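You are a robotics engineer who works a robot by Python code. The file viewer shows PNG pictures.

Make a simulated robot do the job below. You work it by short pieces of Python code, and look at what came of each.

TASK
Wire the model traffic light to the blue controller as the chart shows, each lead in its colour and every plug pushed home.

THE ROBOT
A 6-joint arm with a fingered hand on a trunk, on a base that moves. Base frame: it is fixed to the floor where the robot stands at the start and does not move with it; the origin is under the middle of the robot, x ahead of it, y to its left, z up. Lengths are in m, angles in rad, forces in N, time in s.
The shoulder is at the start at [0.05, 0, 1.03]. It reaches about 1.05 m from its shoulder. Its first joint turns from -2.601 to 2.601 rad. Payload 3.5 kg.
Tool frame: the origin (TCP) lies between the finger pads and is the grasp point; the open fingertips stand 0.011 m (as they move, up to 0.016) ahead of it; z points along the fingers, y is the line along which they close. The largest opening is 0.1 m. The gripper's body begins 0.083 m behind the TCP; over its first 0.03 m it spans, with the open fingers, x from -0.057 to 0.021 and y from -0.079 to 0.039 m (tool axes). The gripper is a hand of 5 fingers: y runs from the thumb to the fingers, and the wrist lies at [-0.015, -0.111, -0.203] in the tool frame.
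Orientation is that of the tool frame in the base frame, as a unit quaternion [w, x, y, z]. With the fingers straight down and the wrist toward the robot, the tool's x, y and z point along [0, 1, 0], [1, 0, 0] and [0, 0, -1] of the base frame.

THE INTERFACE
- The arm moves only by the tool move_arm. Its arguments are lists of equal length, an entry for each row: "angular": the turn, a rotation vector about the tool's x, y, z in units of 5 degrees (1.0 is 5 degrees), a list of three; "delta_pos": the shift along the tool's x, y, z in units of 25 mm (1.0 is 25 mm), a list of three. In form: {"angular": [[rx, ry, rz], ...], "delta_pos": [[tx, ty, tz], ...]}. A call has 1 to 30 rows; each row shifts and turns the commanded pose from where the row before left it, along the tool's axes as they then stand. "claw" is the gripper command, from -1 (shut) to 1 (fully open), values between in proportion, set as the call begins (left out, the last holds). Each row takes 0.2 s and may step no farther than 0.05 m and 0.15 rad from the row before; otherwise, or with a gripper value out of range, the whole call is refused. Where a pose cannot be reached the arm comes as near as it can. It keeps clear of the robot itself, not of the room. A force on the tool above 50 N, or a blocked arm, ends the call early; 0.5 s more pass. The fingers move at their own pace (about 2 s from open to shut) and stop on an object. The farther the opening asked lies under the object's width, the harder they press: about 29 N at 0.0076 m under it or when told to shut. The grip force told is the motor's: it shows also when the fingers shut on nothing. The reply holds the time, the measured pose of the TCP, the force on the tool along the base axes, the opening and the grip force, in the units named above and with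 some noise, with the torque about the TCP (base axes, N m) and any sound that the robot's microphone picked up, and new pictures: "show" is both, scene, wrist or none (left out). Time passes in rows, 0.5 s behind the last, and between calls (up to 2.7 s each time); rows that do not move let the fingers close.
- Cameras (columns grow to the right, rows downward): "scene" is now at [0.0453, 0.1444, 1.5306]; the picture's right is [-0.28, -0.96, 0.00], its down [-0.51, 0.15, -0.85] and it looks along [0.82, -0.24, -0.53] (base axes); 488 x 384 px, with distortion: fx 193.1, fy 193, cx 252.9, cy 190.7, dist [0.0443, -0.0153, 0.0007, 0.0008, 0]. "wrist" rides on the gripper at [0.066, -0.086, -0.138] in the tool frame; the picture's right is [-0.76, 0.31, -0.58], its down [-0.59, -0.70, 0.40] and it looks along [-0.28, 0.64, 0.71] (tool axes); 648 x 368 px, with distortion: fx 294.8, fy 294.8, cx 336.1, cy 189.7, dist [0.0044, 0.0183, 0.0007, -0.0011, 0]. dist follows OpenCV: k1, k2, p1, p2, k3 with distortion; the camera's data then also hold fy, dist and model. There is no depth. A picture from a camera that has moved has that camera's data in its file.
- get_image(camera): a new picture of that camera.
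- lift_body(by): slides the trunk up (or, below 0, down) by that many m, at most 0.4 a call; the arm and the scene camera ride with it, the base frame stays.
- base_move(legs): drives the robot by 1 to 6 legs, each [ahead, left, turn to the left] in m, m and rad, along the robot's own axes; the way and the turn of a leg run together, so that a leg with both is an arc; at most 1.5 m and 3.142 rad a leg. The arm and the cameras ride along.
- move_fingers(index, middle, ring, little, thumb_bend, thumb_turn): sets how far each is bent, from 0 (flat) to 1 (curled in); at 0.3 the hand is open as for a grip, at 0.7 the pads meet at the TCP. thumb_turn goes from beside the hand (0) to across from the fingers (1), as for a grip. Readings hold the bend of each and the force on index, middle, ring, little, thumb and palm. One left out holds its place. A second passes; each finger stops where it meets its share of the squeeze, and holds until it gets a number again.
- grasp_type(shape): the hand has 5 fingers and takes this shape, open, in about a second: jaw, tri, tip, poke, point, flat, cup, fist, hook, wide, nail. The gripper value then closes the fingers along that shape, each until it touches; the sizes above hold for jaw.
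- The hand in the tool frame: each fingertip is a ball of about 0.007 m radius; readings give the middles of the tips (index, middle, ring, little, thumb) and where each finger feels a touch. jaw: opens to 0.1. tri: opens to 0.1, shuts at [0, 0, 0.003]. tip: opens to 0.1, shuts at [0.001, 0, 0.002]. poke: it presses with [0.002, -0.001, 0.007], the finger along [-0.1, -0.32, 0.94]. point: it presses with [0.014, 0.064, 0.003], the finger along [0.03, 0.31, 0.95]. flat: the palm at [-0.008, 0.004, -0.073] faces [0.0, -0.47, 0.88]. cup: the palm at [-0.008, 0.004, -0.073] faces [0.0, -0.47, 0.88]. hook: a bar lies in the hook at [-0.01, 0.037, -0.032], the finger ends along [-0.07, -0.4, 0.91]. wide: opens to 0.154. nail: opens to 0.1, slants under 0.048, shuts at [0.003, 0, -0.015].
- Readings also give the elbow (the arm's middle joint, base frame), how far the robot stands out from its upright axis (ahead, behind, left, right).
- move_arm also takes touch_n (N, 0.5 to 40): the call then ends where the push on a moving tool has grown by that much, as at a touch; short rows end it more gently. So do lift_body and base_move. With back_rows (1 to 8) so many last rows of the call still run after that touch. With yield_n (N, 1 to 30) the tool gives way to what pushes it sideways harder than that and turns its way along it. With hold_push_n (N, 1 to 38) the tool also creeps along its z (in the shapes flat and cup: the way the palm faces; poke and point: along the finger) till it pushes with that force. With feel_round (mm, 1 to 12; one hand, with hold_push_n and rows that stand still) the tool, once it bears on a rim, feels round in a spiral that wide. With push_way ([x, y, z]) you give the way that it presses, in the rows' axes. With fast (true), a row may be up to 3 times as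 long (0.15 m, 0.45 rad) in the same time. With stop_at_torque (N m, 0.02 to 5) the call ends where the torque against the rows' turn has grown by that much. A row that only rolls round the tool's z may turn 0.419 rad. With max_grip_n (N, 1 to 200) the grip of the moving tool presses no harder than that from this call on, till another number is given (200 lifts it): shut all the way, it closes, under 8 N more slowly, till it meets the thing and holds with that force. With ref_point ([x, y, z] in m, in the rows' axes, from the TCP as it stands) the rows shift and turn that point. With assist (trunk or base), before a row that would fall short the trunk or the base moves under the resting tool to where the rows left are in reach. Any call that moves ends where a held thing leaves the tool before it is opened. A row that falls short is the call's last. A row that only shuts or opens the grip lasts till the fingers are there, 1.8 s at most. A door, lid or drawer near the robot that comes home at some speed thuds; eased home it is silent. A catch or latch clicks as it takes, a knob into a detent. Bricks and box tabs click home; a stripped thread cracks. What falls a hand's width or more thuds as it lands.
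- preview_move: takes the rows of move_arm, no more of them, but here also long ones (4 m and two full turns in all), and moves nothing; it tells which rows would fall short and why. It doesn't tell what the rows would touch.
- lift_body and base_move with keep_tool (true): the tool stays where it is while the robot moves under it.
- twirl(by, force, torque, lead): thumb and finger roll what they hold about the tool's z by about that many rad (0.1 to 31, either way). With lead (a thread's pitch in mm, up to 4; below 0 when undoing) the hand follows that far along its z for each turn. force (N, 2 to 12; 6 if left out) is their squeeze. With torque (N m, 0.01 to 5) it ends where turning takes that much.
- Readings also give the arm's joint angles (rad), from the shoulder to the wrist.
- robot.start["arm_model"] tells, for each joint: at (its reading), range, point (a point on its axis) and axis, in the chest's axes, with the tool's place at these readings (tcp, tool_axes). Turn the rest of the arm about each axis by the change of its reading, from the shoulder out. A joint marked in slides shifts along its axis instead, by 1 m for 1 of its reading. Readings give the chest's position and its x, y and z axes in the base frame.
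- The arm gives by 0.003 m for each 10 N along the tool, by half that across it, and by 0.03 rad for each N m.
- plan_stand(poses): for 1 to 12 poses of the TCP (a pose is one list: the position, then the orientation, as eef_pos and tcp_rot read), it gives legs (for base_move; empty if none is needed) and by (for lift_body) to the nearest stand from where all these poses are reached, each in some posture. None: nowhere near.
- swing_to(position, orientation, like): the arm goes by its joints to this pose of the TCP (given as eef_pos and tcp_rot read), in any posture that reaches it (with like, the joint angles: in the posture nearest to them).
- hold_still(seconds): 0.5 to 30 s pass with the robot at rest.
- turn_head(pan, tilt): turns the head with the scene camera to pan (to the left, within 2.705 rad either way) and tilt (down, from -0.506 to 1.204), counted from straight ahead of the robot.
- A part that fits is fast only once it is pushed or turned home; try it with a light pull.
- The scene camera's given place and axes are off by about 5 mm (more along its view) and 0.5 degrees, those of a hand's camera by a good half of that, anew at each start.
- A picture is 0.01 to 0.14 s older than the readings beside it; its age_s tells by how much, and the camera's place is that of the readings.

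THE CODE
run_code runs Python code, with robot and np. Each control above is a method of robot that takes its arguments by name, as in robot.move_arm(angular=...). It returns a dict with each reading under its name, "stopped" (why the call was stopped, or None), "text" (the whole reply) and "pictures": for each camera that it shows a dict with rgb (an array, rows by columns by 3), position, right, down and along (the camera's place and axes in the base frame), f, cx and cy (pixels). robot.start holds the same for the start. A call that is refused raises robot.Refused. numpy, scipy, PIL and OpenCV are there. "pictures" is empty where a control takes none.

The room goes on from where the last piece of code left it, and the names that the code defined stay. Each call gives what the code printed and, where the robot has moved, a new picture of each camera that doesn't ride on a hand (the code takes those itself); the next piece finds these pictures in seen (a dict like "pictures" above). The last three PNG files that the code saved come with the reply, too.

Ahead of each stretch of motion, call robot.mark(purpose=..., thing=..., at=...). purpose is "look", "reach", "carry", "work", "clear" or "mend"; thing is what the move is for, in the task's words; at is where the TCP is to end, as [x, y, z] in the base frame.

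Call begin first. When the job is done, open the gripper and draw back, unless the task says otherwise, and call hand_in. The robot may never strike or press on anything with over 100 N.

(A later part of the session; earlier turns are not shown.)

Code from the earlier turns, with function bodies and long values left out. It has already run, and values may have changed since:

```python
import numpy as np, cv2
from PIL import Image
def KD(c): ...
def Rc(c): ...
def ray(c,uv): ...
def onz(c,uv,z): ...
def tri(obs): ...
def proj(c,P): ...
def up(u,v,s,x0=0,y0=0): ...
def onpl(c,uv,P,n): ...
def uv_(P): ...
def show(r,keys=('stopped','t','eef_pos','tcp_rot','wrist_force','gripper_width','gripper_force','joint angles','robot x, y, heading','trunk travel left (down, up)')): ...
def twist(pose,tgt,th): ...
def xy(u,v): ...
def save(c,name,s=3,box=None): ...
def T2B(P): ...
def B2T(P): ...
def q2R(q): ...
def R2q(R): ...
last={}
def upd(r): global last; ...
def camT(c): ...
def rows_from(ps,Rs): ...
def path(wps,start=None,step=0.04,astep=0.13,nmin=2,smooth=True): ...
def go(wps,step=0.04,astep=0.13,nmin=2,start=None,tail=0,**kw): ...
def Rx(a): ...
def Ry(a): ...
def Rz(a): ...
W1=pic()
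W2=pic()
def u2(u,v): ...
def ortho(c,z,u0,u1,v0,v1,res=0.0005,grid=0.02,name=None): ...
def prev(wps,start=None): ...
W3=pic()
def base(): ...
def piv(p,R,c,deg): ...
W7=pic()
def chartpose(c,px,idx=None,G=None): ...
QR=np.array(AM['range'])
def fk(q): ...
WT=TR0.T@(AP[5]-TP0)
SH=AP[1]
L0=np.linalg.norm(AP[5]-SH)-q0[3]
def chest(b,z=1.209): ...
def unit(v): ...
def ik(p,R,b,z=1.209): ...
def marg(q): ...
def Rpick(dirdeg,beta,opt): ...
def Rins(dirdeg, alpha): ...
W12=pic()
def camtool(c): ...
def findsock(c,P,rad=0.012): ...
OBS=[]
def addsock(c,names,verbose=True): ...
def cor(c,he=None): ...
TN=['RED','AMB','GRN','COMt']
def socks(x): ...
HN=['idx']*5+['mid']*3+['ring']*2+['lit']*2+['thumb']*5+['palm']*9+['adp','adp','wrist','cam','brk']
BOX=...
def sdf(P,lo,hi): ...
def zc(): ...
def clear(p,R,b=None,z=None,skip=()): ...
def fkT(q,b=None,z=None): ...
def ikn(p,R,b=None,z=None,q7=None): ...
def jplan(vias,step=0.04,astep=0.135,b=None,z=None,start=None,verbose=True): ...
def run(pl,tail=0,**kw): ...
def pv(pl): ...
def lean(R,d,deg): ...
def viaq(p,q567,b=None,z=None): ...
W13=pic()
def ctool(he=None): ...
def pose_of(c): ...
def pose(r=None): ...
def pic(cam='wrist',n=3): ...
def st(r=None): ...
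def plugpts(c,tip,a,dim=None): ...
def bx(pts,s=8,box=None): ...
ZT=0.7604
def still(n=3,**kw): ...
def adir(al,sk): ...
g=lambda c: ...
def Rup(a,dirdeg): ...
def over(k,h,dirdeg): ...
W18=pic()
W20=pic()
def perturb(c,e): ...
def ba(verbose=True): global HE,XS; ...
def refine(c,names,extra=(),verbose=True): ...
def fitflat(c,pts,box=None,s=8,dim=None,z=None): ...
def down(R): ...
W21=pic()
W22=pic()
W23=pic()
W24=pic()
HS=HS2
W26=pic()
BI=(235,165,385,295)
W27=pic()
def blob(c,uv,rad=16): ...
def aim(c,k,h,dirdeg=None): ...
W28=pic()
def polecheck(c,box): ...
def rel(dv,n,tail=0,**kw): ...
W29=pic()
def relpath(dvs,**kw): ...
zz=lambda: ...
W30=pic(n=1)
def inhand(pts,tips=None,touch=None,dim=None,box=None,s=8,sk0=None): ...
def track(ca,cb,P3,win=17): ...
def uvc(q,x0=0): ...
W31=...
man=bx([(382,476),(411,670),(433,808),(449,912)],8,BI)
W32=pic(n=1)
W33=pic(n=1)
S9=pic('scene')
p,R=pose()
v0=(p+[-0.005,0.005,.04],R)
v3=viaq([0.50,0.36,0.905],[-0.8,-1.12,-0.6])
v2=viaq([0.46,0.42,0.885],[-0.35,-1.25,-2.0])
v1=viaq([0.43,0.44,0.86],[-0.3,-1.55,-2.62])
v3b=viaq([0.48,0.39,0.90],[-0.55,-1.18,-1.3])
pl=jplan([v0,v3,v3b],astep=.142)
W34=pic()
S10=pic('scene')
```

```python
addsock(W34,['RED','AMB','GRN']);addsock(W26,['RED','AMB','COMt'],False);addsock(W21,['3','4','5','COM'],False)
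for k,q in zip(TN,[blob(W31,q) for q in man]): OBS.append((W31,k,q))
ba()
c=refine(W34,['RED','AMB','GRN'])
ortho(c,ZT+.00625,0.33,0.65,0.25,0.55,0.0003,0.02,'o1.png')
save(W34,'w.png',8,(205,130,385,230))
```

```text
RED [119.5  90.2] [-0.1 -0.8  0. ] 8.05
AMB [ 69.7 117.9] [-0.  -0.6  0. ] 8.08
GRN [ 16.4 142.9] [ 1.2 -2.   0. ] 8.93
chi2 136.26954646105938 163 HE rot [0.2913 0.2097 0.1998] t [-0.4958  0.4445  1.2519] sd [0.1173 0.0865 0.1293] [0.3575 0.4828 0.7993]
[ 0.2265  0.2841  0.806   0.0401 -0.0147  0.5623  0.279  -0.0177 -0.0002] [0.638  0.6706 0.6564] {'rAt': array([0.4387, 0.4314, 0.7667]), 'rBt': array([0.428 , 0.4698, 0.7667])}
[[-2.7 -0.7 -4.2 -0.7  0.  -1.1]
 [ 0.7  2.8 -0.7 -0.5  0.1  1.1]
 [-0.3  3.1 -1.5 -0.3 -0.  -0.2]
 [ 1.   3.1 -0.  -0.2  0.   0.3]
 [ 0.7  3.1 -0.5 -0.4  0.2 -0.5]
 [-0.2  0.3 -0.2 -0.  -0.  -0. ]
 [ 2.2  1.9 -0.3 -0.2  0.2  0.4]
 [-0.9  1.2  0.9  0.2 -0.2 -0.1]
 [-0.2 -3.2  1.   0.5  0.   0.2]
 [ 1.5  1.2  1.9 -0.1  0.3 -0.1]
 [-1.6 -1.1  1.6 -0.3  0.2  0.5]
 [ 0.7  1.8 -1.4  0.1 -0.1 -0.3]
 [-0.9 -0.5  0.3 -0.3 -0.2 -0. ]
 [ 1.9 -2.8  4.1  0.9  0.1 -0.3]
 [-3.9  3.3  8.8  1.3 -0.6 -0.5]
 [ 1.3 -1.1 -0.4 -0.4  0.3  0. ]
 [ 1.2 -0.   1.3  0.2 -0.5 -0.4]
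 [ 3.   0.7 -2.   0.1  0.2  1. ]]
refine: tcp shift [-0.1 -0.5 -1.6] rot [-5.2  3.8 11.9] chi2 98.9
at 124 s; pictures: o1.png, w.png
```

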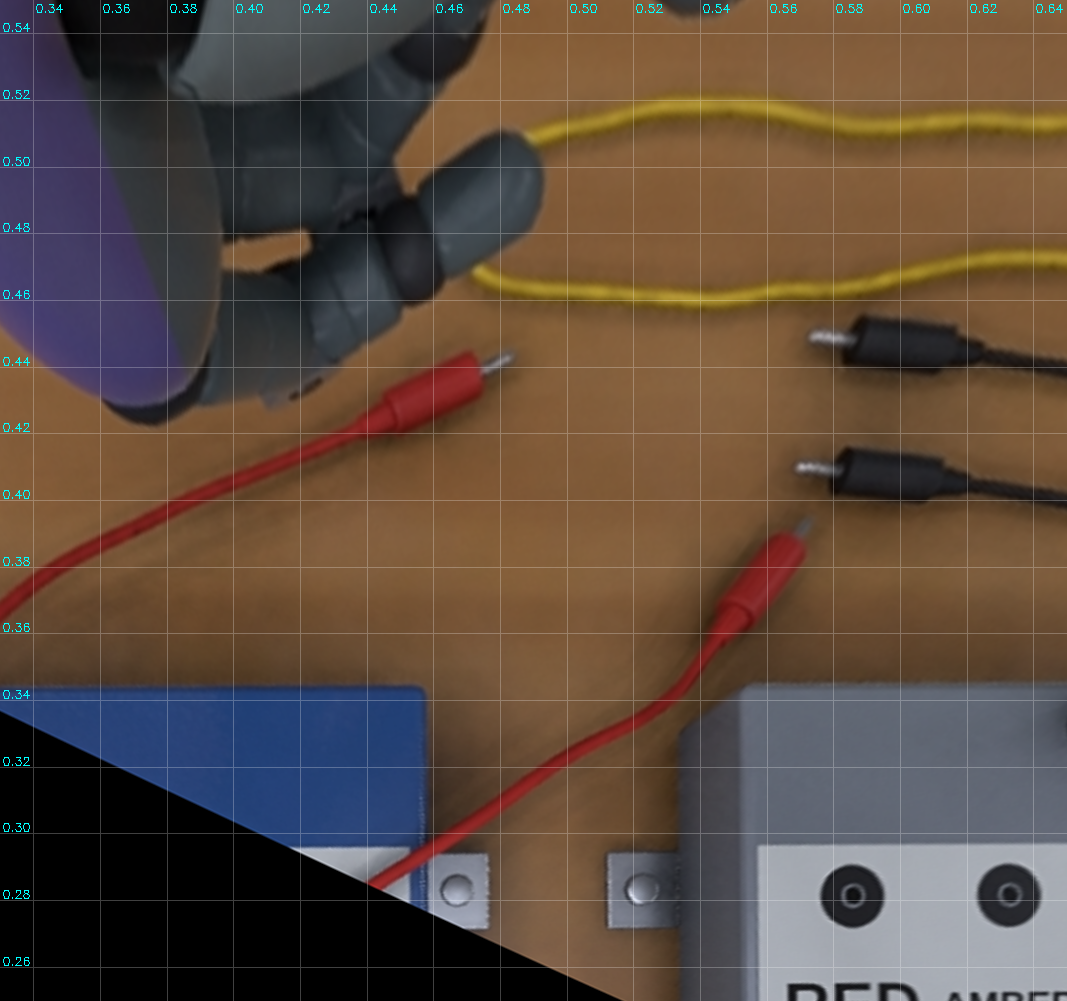

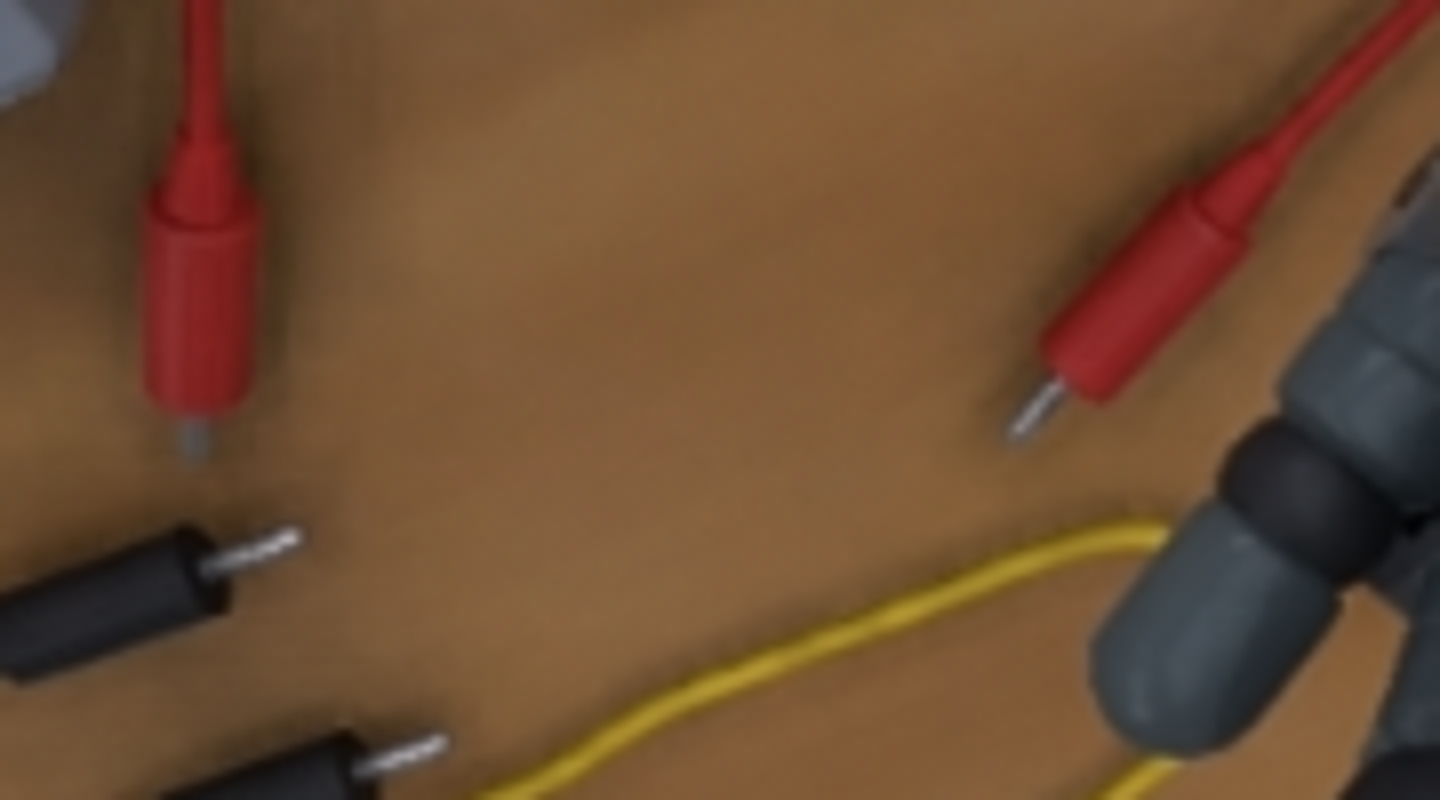

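```python
import inspect, time
names=[k for k,v in globals().items() if callable(v) and hasattr(v,'__code__') and not k.startswith('_')]
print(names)
src={}
for k in names:
    try: src[k]=inspect.getsource(globals()[k])
    except Exception as e: src[k]=k+' ??'
txt='\n'.join(src[k] for k in names)
i=txt.find('def jplan')
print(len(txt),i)
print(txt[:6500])
```

```text
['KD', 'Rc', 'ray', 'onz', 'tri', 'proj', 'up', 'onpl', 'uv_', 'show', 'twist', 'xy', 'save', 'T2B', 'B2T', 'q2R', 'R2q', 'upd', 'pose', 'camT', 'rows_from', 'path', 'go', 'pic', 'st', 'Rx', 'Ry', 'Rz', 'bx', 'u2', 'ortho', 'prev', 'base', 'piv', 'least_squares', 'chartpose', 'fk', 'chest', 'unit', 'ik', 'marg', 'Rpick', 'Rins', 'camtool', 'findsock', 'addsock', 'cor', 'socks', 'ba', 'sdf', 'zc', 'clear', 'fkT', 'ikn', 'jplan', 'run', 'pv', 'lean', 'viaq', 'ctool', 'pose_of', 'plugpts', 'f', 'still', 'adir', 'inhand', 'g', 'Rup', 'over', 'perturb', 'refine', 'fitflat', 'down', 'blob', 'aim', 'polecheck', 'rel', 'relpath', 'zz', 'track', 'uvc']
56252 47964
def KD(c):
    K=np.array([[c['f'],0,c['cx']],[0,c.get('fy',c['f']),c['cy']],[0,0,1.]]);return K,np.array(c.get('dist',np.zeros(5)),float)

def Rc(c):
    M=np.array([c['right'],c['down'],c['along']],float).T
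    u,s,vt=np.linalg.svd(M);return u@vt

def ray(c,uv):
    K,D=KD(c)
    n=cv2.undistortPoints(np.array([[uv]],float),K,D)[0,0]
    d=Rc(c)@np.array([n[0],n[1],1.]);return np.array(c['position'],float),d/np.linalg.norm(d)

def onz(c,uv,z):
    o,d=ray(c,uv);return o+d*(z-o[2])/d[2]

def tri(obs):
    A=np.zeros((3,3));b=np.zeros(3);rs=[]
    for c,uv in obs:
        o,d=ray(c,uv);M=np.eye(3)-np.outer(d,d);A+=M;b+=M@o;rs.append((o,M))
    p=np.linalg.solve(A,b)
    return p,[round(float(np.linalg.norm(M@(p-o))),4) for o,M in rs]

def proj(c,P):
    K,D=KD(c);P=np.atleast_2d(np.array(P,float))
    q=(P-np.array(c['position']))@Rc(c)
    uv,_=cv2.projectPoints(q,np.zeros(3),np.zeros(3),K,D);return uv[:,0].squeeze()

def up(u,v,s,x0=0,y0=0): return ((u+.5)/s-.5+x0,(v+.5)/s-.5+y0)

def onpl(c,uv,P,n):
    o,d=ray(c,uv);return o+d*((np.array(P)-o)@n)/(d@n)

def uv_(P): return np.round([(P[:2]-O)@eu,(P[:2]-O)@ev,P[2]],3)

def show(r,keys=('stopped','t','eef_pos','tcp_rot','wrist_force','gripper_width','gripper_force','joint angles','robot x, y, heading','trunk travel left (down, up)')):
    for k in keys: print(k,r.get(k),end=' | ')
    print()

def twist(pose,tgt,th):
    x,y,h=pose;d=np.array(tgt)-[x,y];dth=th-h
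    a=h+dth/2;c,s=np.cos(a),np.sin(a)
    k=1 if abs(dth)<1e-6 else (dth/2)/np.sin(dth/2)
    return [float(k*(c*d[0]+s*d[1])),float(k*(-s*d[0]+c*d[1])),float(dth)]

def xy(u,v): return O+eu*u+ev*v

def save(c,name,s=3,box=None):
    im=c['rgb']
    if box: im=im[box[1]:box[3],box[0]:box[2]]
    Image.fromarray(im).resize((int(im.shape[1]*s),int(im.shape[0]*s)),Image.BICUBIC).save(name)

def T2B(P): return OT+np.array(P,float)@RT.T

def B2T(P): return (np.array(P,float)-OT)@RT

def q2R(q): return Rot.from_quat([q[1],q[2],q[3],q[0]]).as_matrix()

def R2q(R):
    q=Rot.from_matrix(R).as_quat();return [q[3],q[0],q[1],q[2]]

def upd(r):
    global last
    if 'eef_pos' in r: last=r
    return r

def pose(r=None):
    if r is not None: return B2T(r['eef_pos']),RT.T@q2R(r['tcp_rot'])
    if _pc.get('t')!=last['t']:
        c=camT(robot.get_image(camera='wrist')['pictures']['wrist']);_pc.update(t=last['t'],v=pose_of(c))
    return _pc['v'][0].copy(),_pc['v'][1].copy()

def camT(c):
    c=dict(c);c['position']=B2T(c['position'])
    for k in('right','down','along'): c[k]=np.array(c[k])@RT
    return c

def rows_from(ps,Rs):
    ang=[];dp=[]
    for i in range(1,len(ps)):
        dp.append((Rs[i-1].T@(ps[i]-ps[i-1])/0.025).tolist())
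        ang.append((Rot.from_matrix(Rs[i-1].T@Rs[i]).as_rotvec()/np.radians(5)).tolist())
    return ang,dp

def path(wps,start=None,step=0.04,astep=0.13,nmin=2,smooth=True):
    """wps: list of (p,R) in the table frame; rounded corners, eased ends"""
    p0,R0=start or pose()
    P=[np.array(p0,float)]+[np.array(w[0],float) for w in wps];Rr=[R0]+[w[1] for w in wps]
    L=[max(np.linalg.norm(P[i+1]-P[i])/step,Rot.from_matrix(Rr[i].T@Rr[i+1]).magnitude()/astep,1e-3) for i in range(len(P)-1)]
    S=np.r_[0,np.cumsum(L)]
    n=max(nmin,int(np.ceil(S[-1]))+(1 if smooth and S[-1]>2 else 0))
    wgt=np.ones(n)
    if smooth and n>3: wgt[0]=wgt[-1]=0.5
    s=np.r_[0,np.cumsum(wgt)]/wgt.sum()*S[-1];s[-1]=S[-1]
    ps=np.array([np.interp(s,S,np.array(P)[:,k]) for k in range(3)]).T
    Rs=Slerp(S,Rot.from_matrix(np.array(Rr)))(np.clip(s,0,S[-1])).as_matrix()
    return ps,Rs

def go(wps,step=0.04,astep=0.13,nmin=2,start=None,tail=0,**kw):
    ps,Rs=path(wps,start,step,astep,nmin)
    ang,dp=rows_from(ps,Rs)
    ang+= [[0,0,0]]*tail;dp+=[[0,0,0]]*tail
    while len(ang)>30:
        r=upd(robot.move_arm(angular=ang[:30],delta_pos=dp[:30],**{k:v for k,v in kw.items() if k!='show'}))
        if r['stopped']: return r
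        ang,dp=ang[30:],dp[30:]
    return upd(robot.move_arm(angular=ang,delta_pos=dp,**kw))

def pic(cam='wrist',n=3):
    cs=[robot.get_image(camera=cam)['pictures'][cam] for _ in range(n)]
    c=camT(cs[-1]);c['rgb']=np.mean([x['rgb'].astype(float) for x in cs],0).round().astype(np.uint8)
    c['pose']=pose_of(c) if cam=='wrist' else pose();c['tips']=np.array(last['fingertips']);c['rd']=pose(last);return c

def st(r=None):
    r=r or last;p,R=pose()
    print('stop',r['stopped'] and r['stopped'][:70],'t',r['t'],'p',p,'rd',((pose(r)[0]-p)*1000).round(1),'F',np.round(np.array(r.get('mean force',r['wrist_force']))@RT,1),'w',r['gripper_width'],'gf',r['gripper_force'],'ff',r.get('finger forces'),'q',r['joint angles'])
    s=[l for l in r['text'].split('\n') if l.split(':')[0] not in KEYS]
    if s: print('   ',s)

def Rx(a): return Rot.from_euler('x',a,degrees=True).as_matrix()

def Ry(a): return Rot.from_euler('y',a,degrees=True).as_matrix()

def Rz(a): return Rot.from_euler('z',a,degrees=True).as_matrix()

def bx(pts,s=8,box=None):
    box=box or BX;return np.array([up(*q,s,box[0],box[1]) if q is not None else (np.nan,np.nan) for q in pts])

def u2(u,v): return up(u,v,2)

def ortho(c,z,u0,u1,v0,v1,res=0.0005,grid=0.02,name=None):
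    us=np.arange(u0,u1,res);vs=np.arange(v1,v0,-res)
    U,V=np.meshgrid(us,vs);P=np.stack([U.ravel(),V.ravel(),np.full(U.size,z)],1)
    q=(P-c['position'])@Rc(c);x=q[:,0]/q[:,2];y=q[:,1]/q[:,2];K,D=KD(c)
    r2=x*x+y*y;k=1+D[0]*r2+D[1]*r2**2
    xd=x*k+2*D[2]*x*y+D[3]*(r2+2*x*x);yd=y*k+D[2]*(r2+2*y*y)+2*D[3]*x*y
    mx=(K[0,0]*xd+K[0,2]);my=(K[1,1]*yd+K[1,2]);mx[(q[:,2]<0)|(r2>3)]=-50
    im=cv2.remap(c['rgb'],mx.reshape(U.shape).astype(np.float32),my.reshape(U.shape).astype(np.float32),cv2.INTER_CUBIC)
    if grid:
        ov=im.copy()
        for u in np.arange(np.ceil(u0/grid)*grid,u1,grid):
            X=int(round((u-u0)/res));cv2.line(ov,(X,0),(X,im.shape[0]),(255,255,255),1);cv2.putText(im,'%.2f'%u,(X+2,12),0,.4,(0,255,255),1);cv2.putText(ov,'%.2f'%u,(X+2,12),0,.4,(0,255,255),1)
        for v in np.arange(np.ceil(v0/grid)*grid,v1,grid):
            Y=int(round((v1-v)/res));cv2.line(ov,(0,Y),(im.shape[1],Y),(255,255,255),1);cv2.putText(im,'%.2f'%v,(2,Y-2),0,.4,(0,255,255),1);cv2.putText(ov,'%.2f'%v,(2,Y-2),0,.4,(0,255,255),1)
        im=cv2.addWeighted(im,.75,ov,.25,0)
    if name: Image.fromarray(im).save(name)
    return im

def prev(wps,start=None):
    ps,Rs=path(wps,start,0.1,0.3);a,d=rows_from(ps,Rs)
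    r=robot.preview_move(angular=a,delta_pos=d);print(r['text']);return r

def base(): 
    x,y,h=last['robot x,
at 124 s; pictures: none, as the robot has not moved
```

```python
print(len(OBS),[(k) for c_,k,uv in OBS])
OBS[:]=[o for o in OBS if not (o[0] is W34 and o[1]=='GRN')]
ba()
print(last['text'])
S_=pic('scene',5);W_=pic('wrist',5)
save(S_,'s.png',2.6);save(W_,'w.png',2)
ortho(S_,ZT+.004,0.0,1.0,-0.05,0.6,0.0008,0.05,'o.png')
print(BOX);print(list(zip(HN,HS.round(3).tolist())));print(QR, WT, SH, L0)
```

```text
80 ['COM', 'RED', 'AMB', 'GRN', 'COMt', '1', '2', '3', '4', '5', 'COM', 'RED', 'AMB', 'GRN', '1', '2', '3', '4', '5', '1', '2', '3', '4', '5', '1', '2', '3', '4', '5', '4', '5', 'COM', '1', '2', '3', '4', 'COM', 'RED', 'AMB', 'GRN', 'rAt', 'rBt', 'rAt', 'rAt', 'rBt', 'COM', 'RED', 'AMB', 'COM', 'RED', '3', '4', '5', 'COM', 'RED', 'AMB', '3', '4', '5', 'COM', 'RED', 'AMB', '4', '5', 'COM', 'RED', 'RED', 'AMB', 'GRN', 'RED', 'AMB', 'COMt', '3', '4', '5', 'COM', 'RED', 'AMB', 'GRN', 'COMt']
chi2 41.72420458628588 161 HE rot [0.2649 0.0484 0.092 ] t [0.0456 0.5145 1.9964] sd [0.1175 0.0892 0.131 ] [0.3649 0.4819 0.8037]
[ 0.227   0.2832  0.8052  0.0401 -0.0126  0.563   0.2789 -0.013  -0.0002] [0.6446 0.6786 0.6635] {'rAt': array([0.4385, 0.4313, 0.7667]), 'rBt': array([0.4278, 0.4695, 0.7667])}
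[[-1.  -2.7 -3.  -0.6  0.1 -1.1]
 [ 1.5  1.4 -0.1 -0.6  0.1  1.1]
 [-0.1  1.7 -1.  -0.2  0.  -0.2]
 [ 0.9  1.7  0.5 -0.1  0.   0.4]
 [ 0.6  1.6 -0.  -0.2  0.1 -0.4]
 [-0.  -1.1 -0.5  0.1 -0.   0. ]
 [ 2.   1.7 -0.2 -0.2  0.2  0.3]
 [-1.1  1.4  0.9  0.2 -0.2 -0.1]
 [-0.2 -3.2  1.   0.5  0.   0.2]
 [ 1.7  1.   1.7 -0.1  0.3 -0.1]
 [-1.7 -1.   1.4 -0.3  0.2  0.5]
 [-0.4  2.5 -1.   0.3 -0.2 -0.2]
 [-2.   0.3  0.7 -0.1 -0.3  0.1]
 [ 1.9 -2.8  3.8  0.9  0.  -0.3]
 [ 0.4  0.  -3.5 -0.   0.1  0. ]
 [ 0.8 -0.7  0.5 -0.4  0.3  0.1]
 [ 1.  -0.2  1.3  0.2 -0.4 -0.4]
 [-0.4  0.   2.4  0.5 -0.3  0.3]]
t: 124.3
eef_pos: [1.3526, -0.1713, 0.9006]
tcp_rot: [0.38, -0.404, 0.734, -0.392]
wrist_force: [-0.4, 0.1, 0.0]
ft_torque: [-0.01, 0.0, 0.0]
gripper_width: 0.0242
gripper_force: 0.1
shape: nail
bend: [0.71, 0.91, 0.93, 0.96, 0.48, 1.0]
finger forces: [0.0, 0.0, 0.1, 0.0, 0.0, 0.0]
fingertips: [[0.0026, 0.0202, -0.0144], [-0.008, -0.011, -0.033], [-0.0233, -0.0159, -0.0405], [-0.0329, -0.0158, -0.0493], [0.0022, -0.0203, -0.0153]]
joint angles: [-0.445, 1.344, 0.0, 0.073, -0.552, -1.178, -1.299]
elbow: [1.1778, -0.2398, 1.108]
joints allow a turn about the tool's z of: [3.491, -1.571]
trunk travel left (down, up): [-0.704, 0.006]
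robot x, y, heading: [0.9844, -0.6813, 0.76]
stands out: [0.654, 0.334, 0.31, 0.316]
chest position: [0.9848, -0.6835, 1.2075]
chest axes: [[0.7254, 0.6883, -0.0006], [-0.6883, 0.7254, -0.0012], [-0.0004, 0.0013, 1.0]]
head pan, tilt: [0.401, 0.848]
{'table': ([0.01, 0, 0.7], [0.94, 0.56, 0.7604]), 'ctrl': ([0.203, 0.233, 0.7], [0.458, 0.33, 0.8067]), 'tlb': ([0.538, 0.23, 0.7], [0.711, 0.33, 0.8067]), 'pole': ([0.618, 0.312, 0.8], [0.629, 0.324, 0.96]), 'head': ([0.602, 0.296, 0.945], [0.647, 0.329, 1.05]), 'chart': ([-0.47, 0.22, 0.7], [-0.03, 0.42, 1.04]), 'curt': ([0.14, 0.65, 0.7], [0.48, 0.9, 2]), 'curt2': ([0.8, 0.63, 0.7], [1.3, 0.9, 2])}
[('idx', [0.004, 0.012, -0.015, 0.008]), ('idx', [0.004, 0.027, -0.025, 0.008]), ('idx', [0.006, 0.043, -0.04, 0.009]), ('idx', [0.008, 0.034, -0.057, 0.01]), ('idx', [0.01, 0.022, -0.075, 0.014]), ('mid', [-0.011, 0.028, -0.033, 0.009]), ('mid', [-0.011, 0.003, -0.028, 0.008]), ('mid', [-0.009, -0.01, -0.028, 0.007]), ('ring', [-0.028, 0.024, -0.035, 0.009]), ('ring', [-0.026, 0.0, -0.033, 0.008]), ('lit', [-0.045, 0.018, -0.045, 0.009]), ('lit', [-0.039, 0.0, -0.04, 0.008]), ('thumb', [0.003, -0.014, -0.015, 0.008]), ('thumb', [0.003, -0.04, -0.022, 0.011]), ('thumb', [0.003, -0.044, -0.045, 0.012]), ('thumb', [0.002, -0.038, -0.068, 0.018]), ('thumb', [0.0, -0.035, -0.09, 0.022]), ('palm', [0.002, 0.012, -0.085, 0.022]), ('palm', [0.002, -0.012, -0.105, 0.022]), ('palm', [0.002, -0.035, -0.115, 0.022]), ('palm', [-0.017, 0.012, -0.085, 0.022]), ('palm', [-0.017, -0.012, -0.105, 0.022]), ('palm', [-0.017, -0.035, -0.115, 0.022]), ('palm', [-0.036, 0.012, -0.085, 0.022]), ('palm', [-0.036, -0.012, -0.105, 0.022]), ('palm', [-0.036, -0.035, -0.115, 0.022]), ('adp', [-0.015, -0.055, -0.13, 0.035]), ('adp', [-0.015, -0.08, -0.16,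 0.04]), ('wrist', [-0.015, -0.111, -0.203, 0.054]), ('cam', [0.069, -0.092, -0.145, 0.018]), ('brk', [0.04, -0.085, -0.15, 0.014])]
[[-2.5656  2.5656]
 [ 0.6632  2.4085]
 [ 0.      0.    ]
 [ 0.      0.3316]
 [-2.8623  2.8623]
 [-2.0071  2.0071]
 [-3.002   3.002 ]] [-0.015  -0.1111 -0.2029] [ 0.0492 -0.0001  0.0004] 0.47998547908652156
at 124 s; pictures: s.png, w.png, o.png
```

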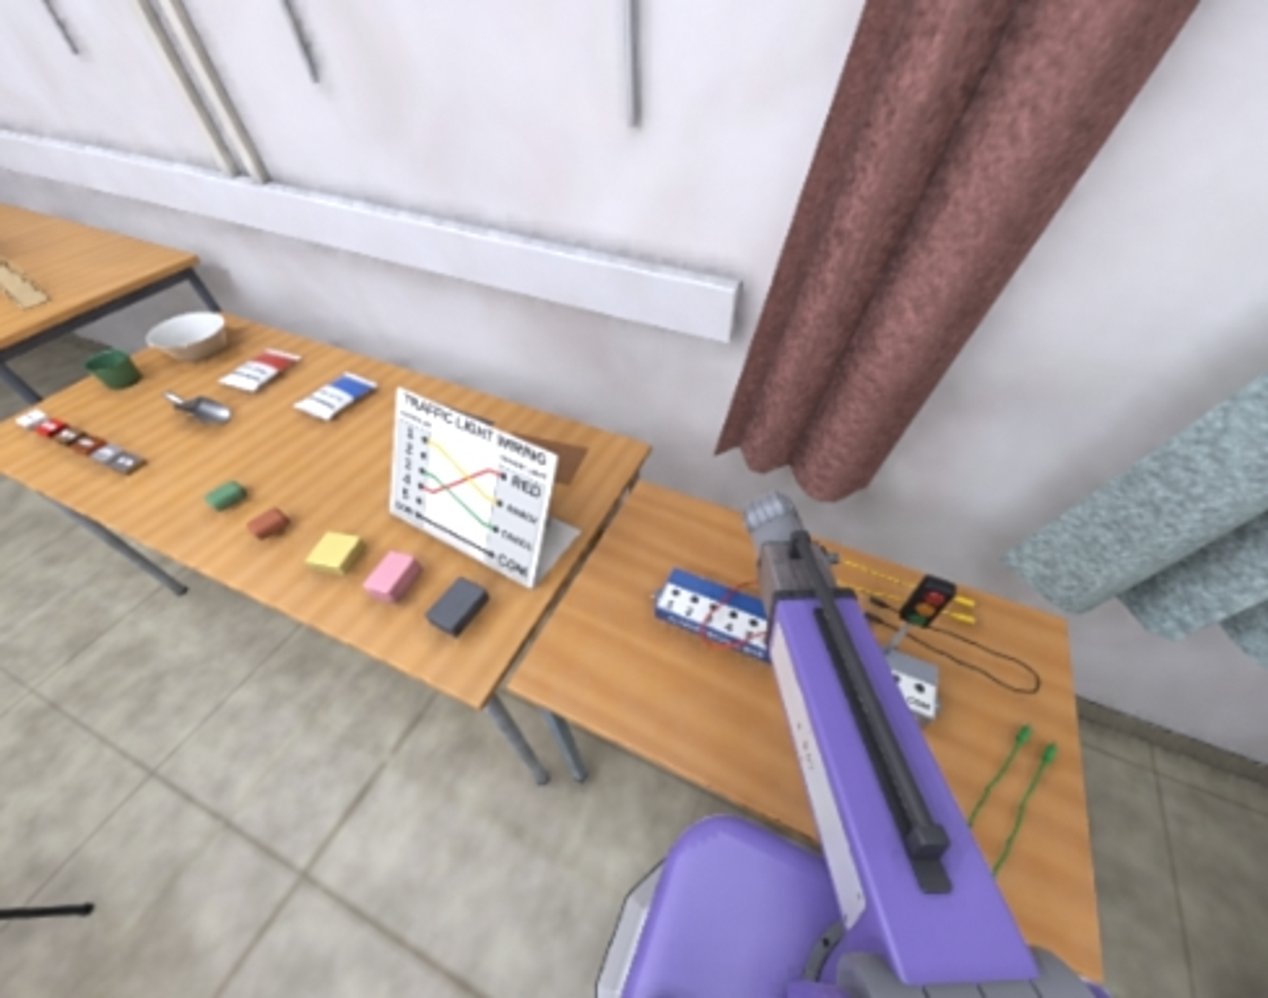

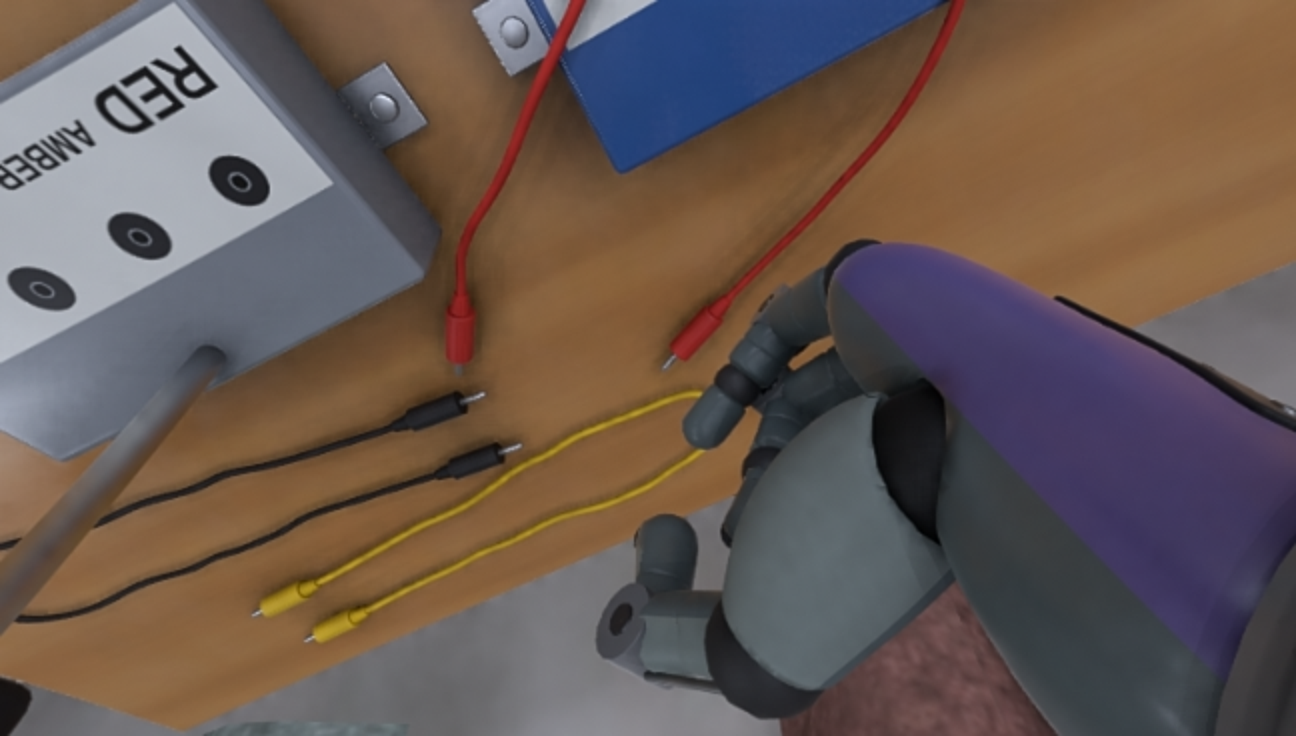

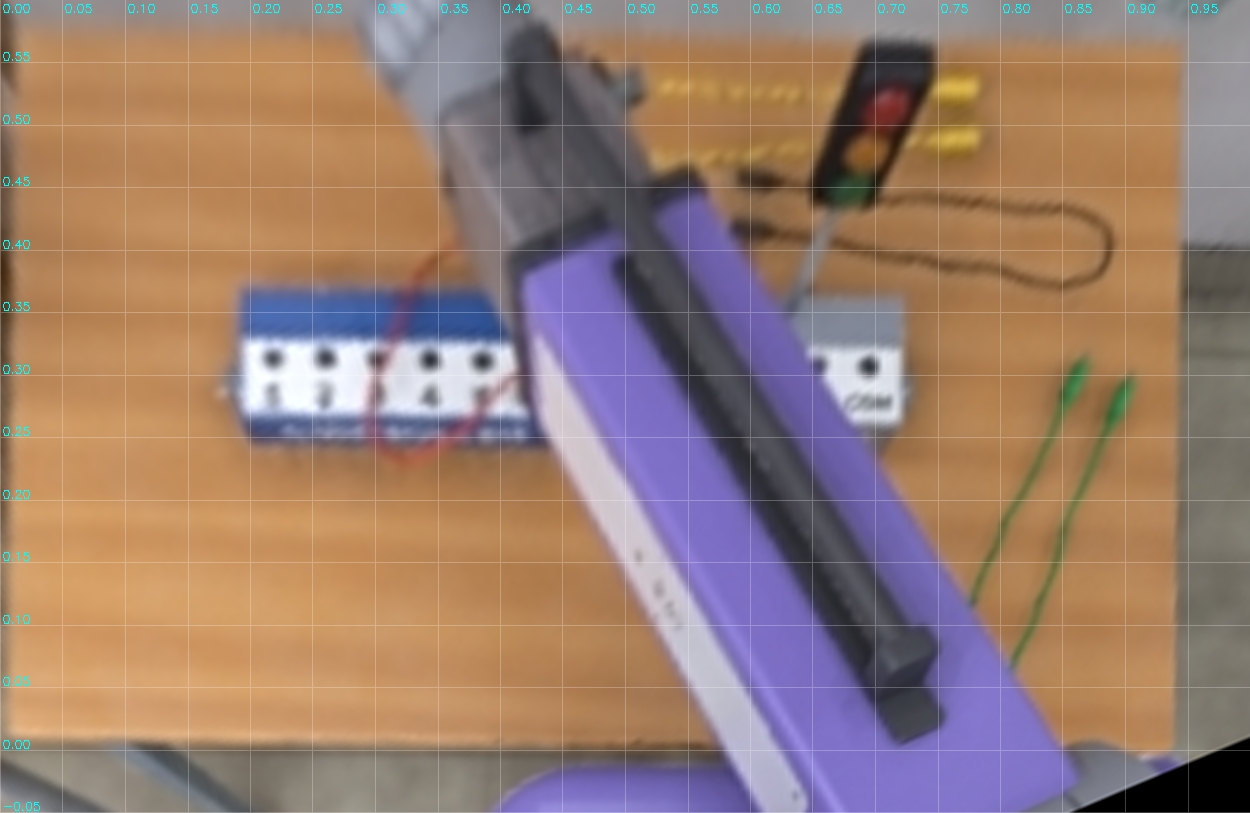

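```python
def crop(c,box,s): return np.array(Image.fromarray(c['rgb'][box[1]:box[3],box[0]:box[2]]).resize(((box[2]-box[0])*s,(box[3]-box[1])*s),Image.BICUBIC))
B4=(235,150,405,330)
ims=[crop(w_,B4,3) for w_ in (W22,W23,W24,W26,W27,W28)]
Image.fromarray(np.vstack([np.hstack(ims[:3]),np.hstack(ims[3:])])).save('a.png')
ims=[crop(w_,B4,3) for w_ in (W29,W30,W31,W32,W33,W21)]
Image.fromarray(np.vstack([np.hstack(ims[:3]),np.hstack(ims[3:])])).save('b.png')
save(W31,'c.png',2)
```

```text
at 124 s; pictures: a.png, b.png, c.png
```

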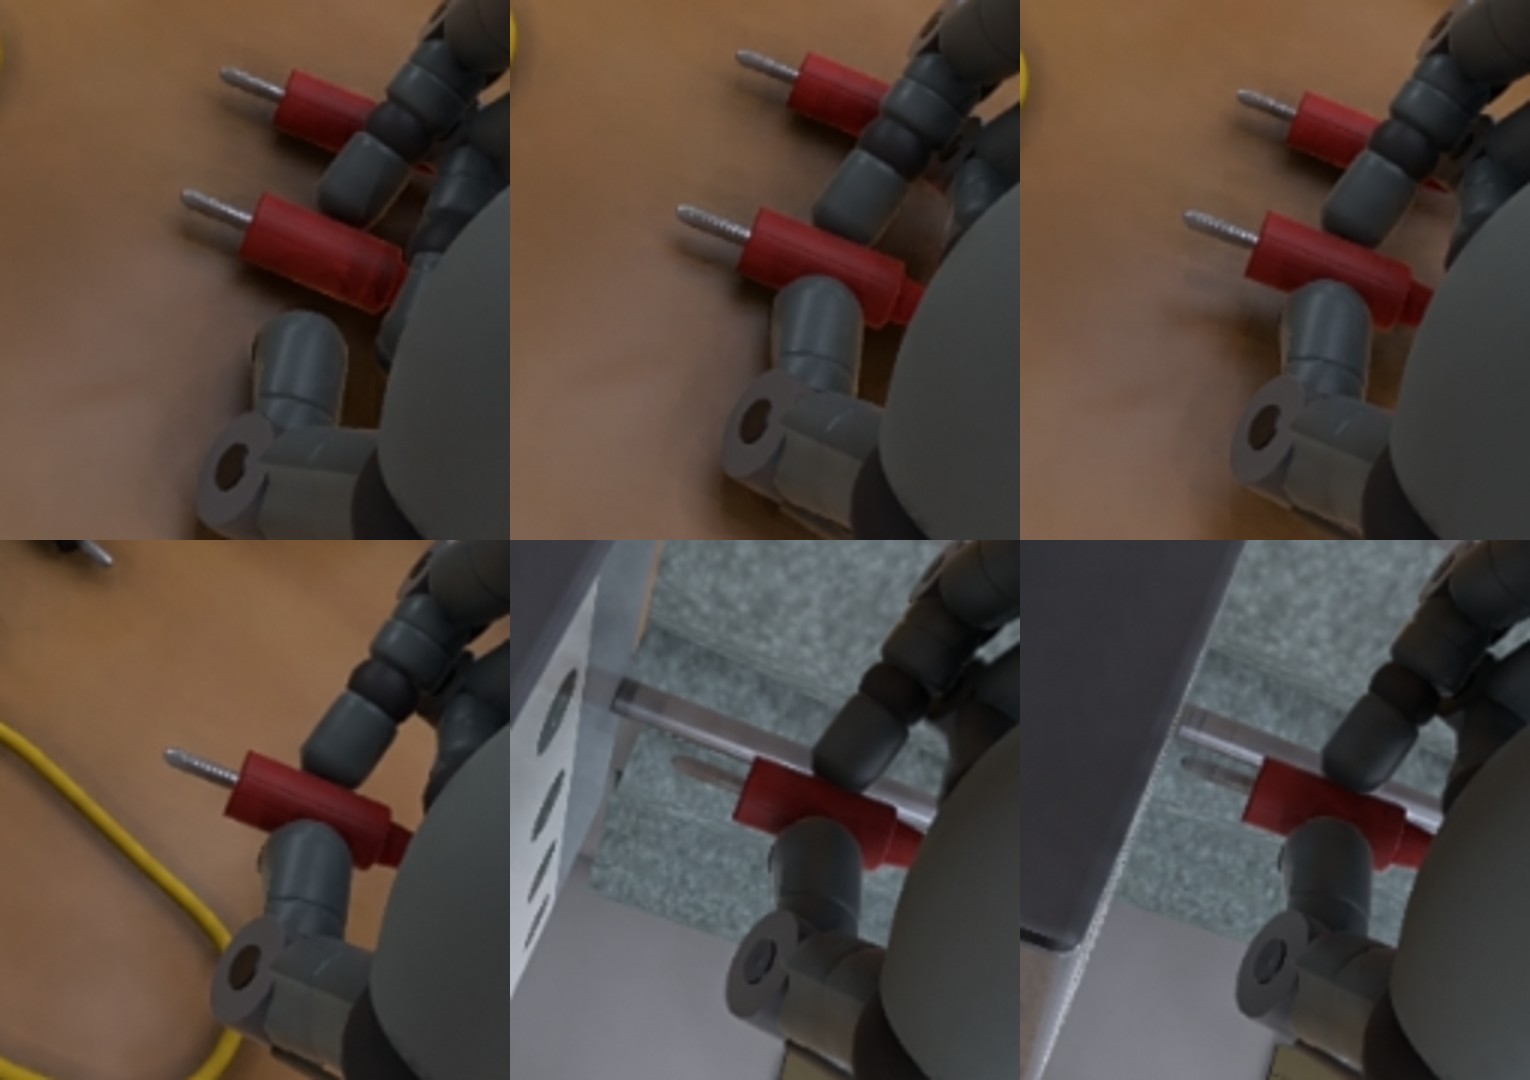

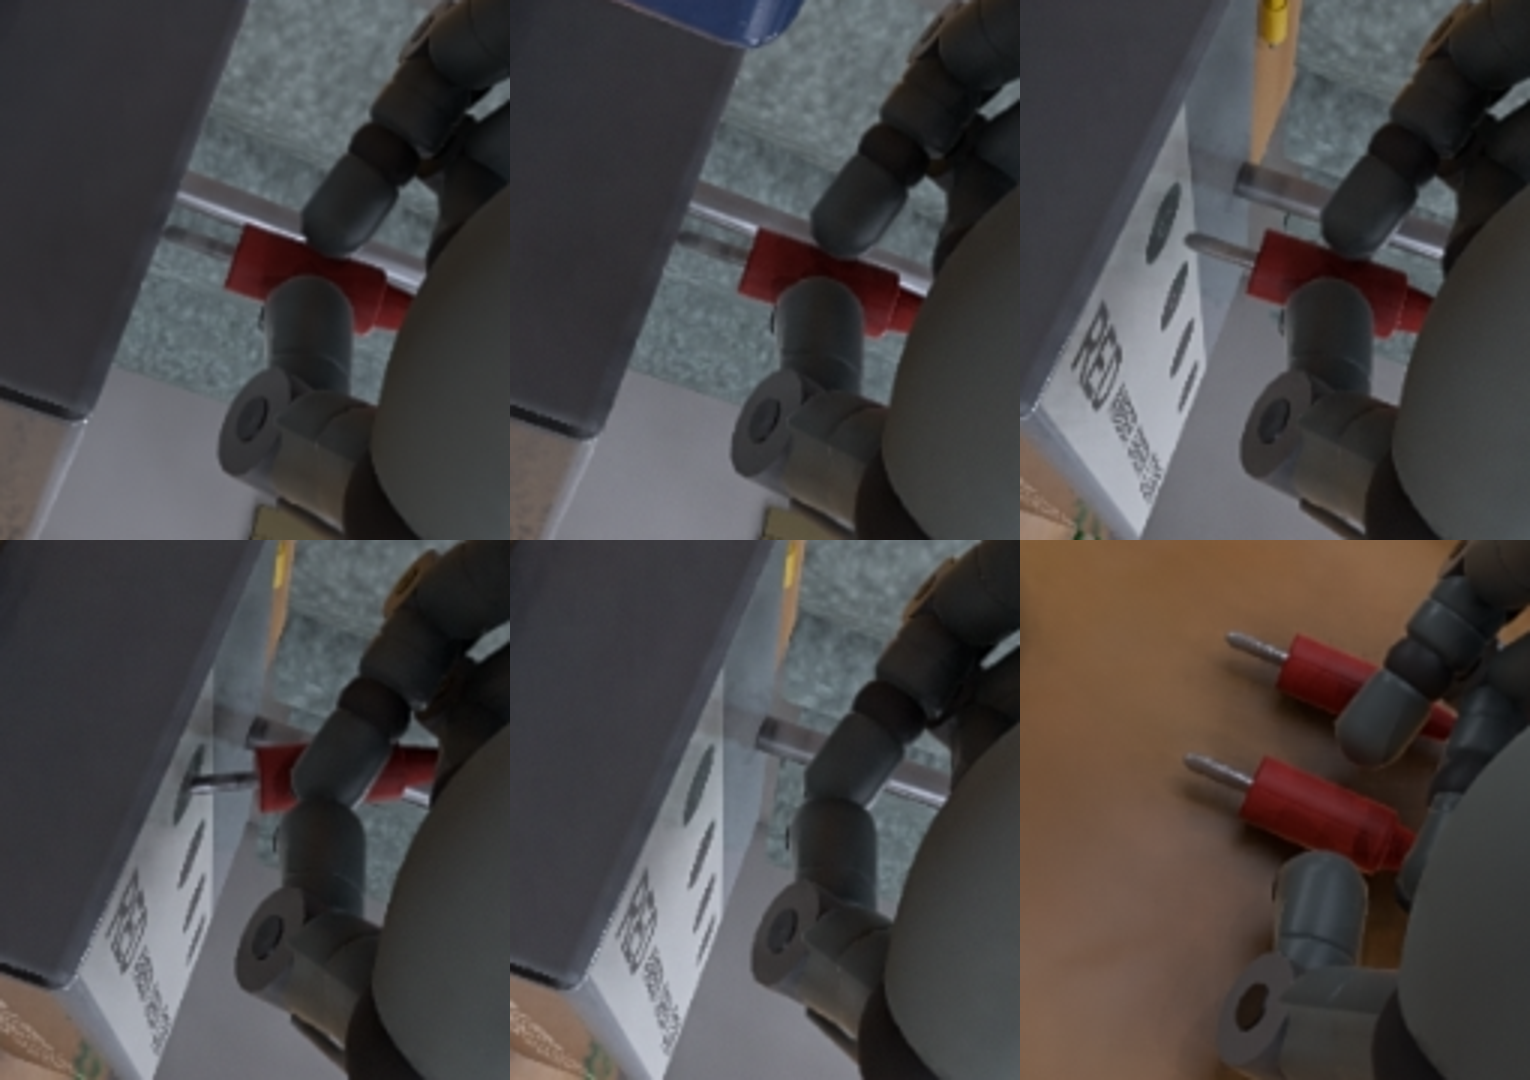

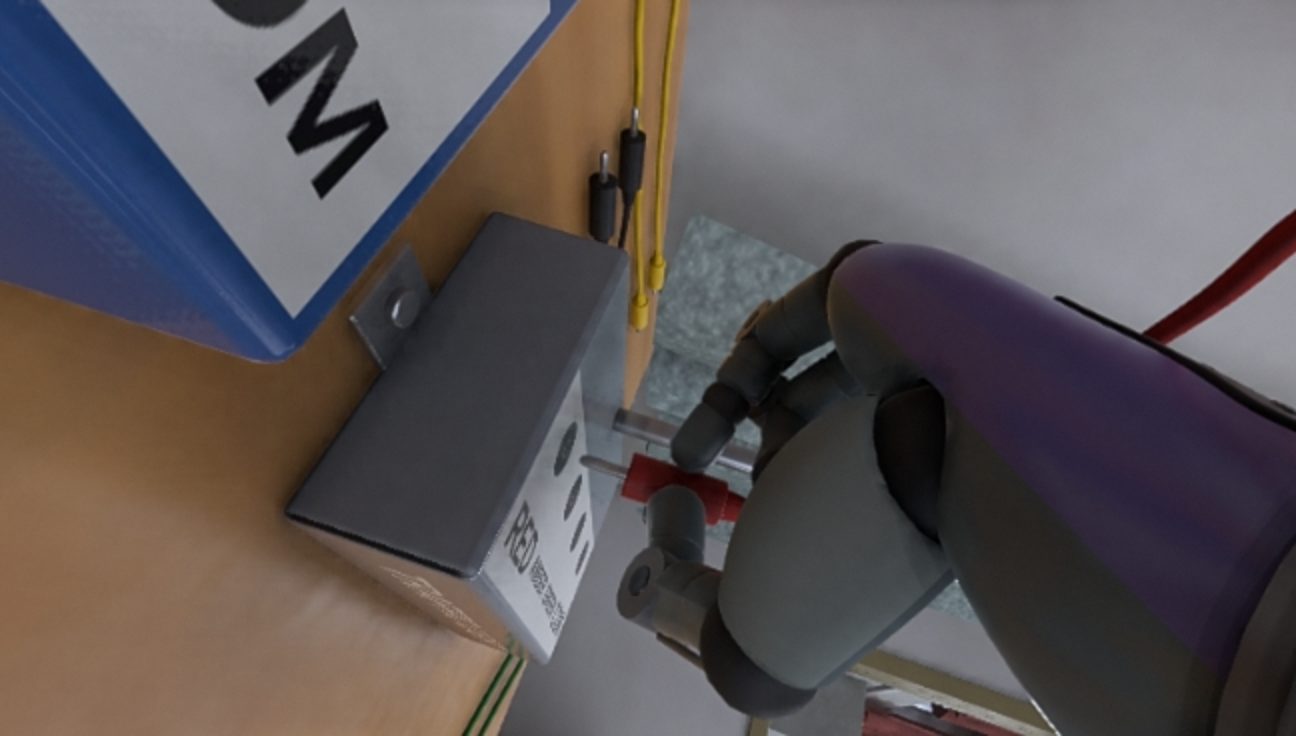

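```python
a1=ortho(cor(W1),.806,.52,.73,.215,.345,.0003,.01);a2=ortho(cor(W34),.806,.52,.73,.215,.345,.0003,.01)
Image.fromarray(np.hstack([a1,a2])).save('a.png')
a1=ortho(cor(W2),.806,.19,.47,.215,.345,.0003,.01);a2=ortho(cor(W18),.806,.19,.47,.215,.345,.0003,.01)
Image.fromarray(np.vstack([a1,a2])).save('b.png')
ims=[cv2.resize(w_['rgb'],None,fx=.75,fy=.75,interpolation=cv2.INTER_AREA) for w_ in (W1,W2,W3,W7,W12,W13,W18,W20,W21,W26,W27,W33)]
Image.fromarray(np.vstack([np.hstack(ims[i:i+3]) for i in (0,3,6,9)])).save('c.png')
```

```text
at 124 s; pictures: a.png, b.png, c.png
```

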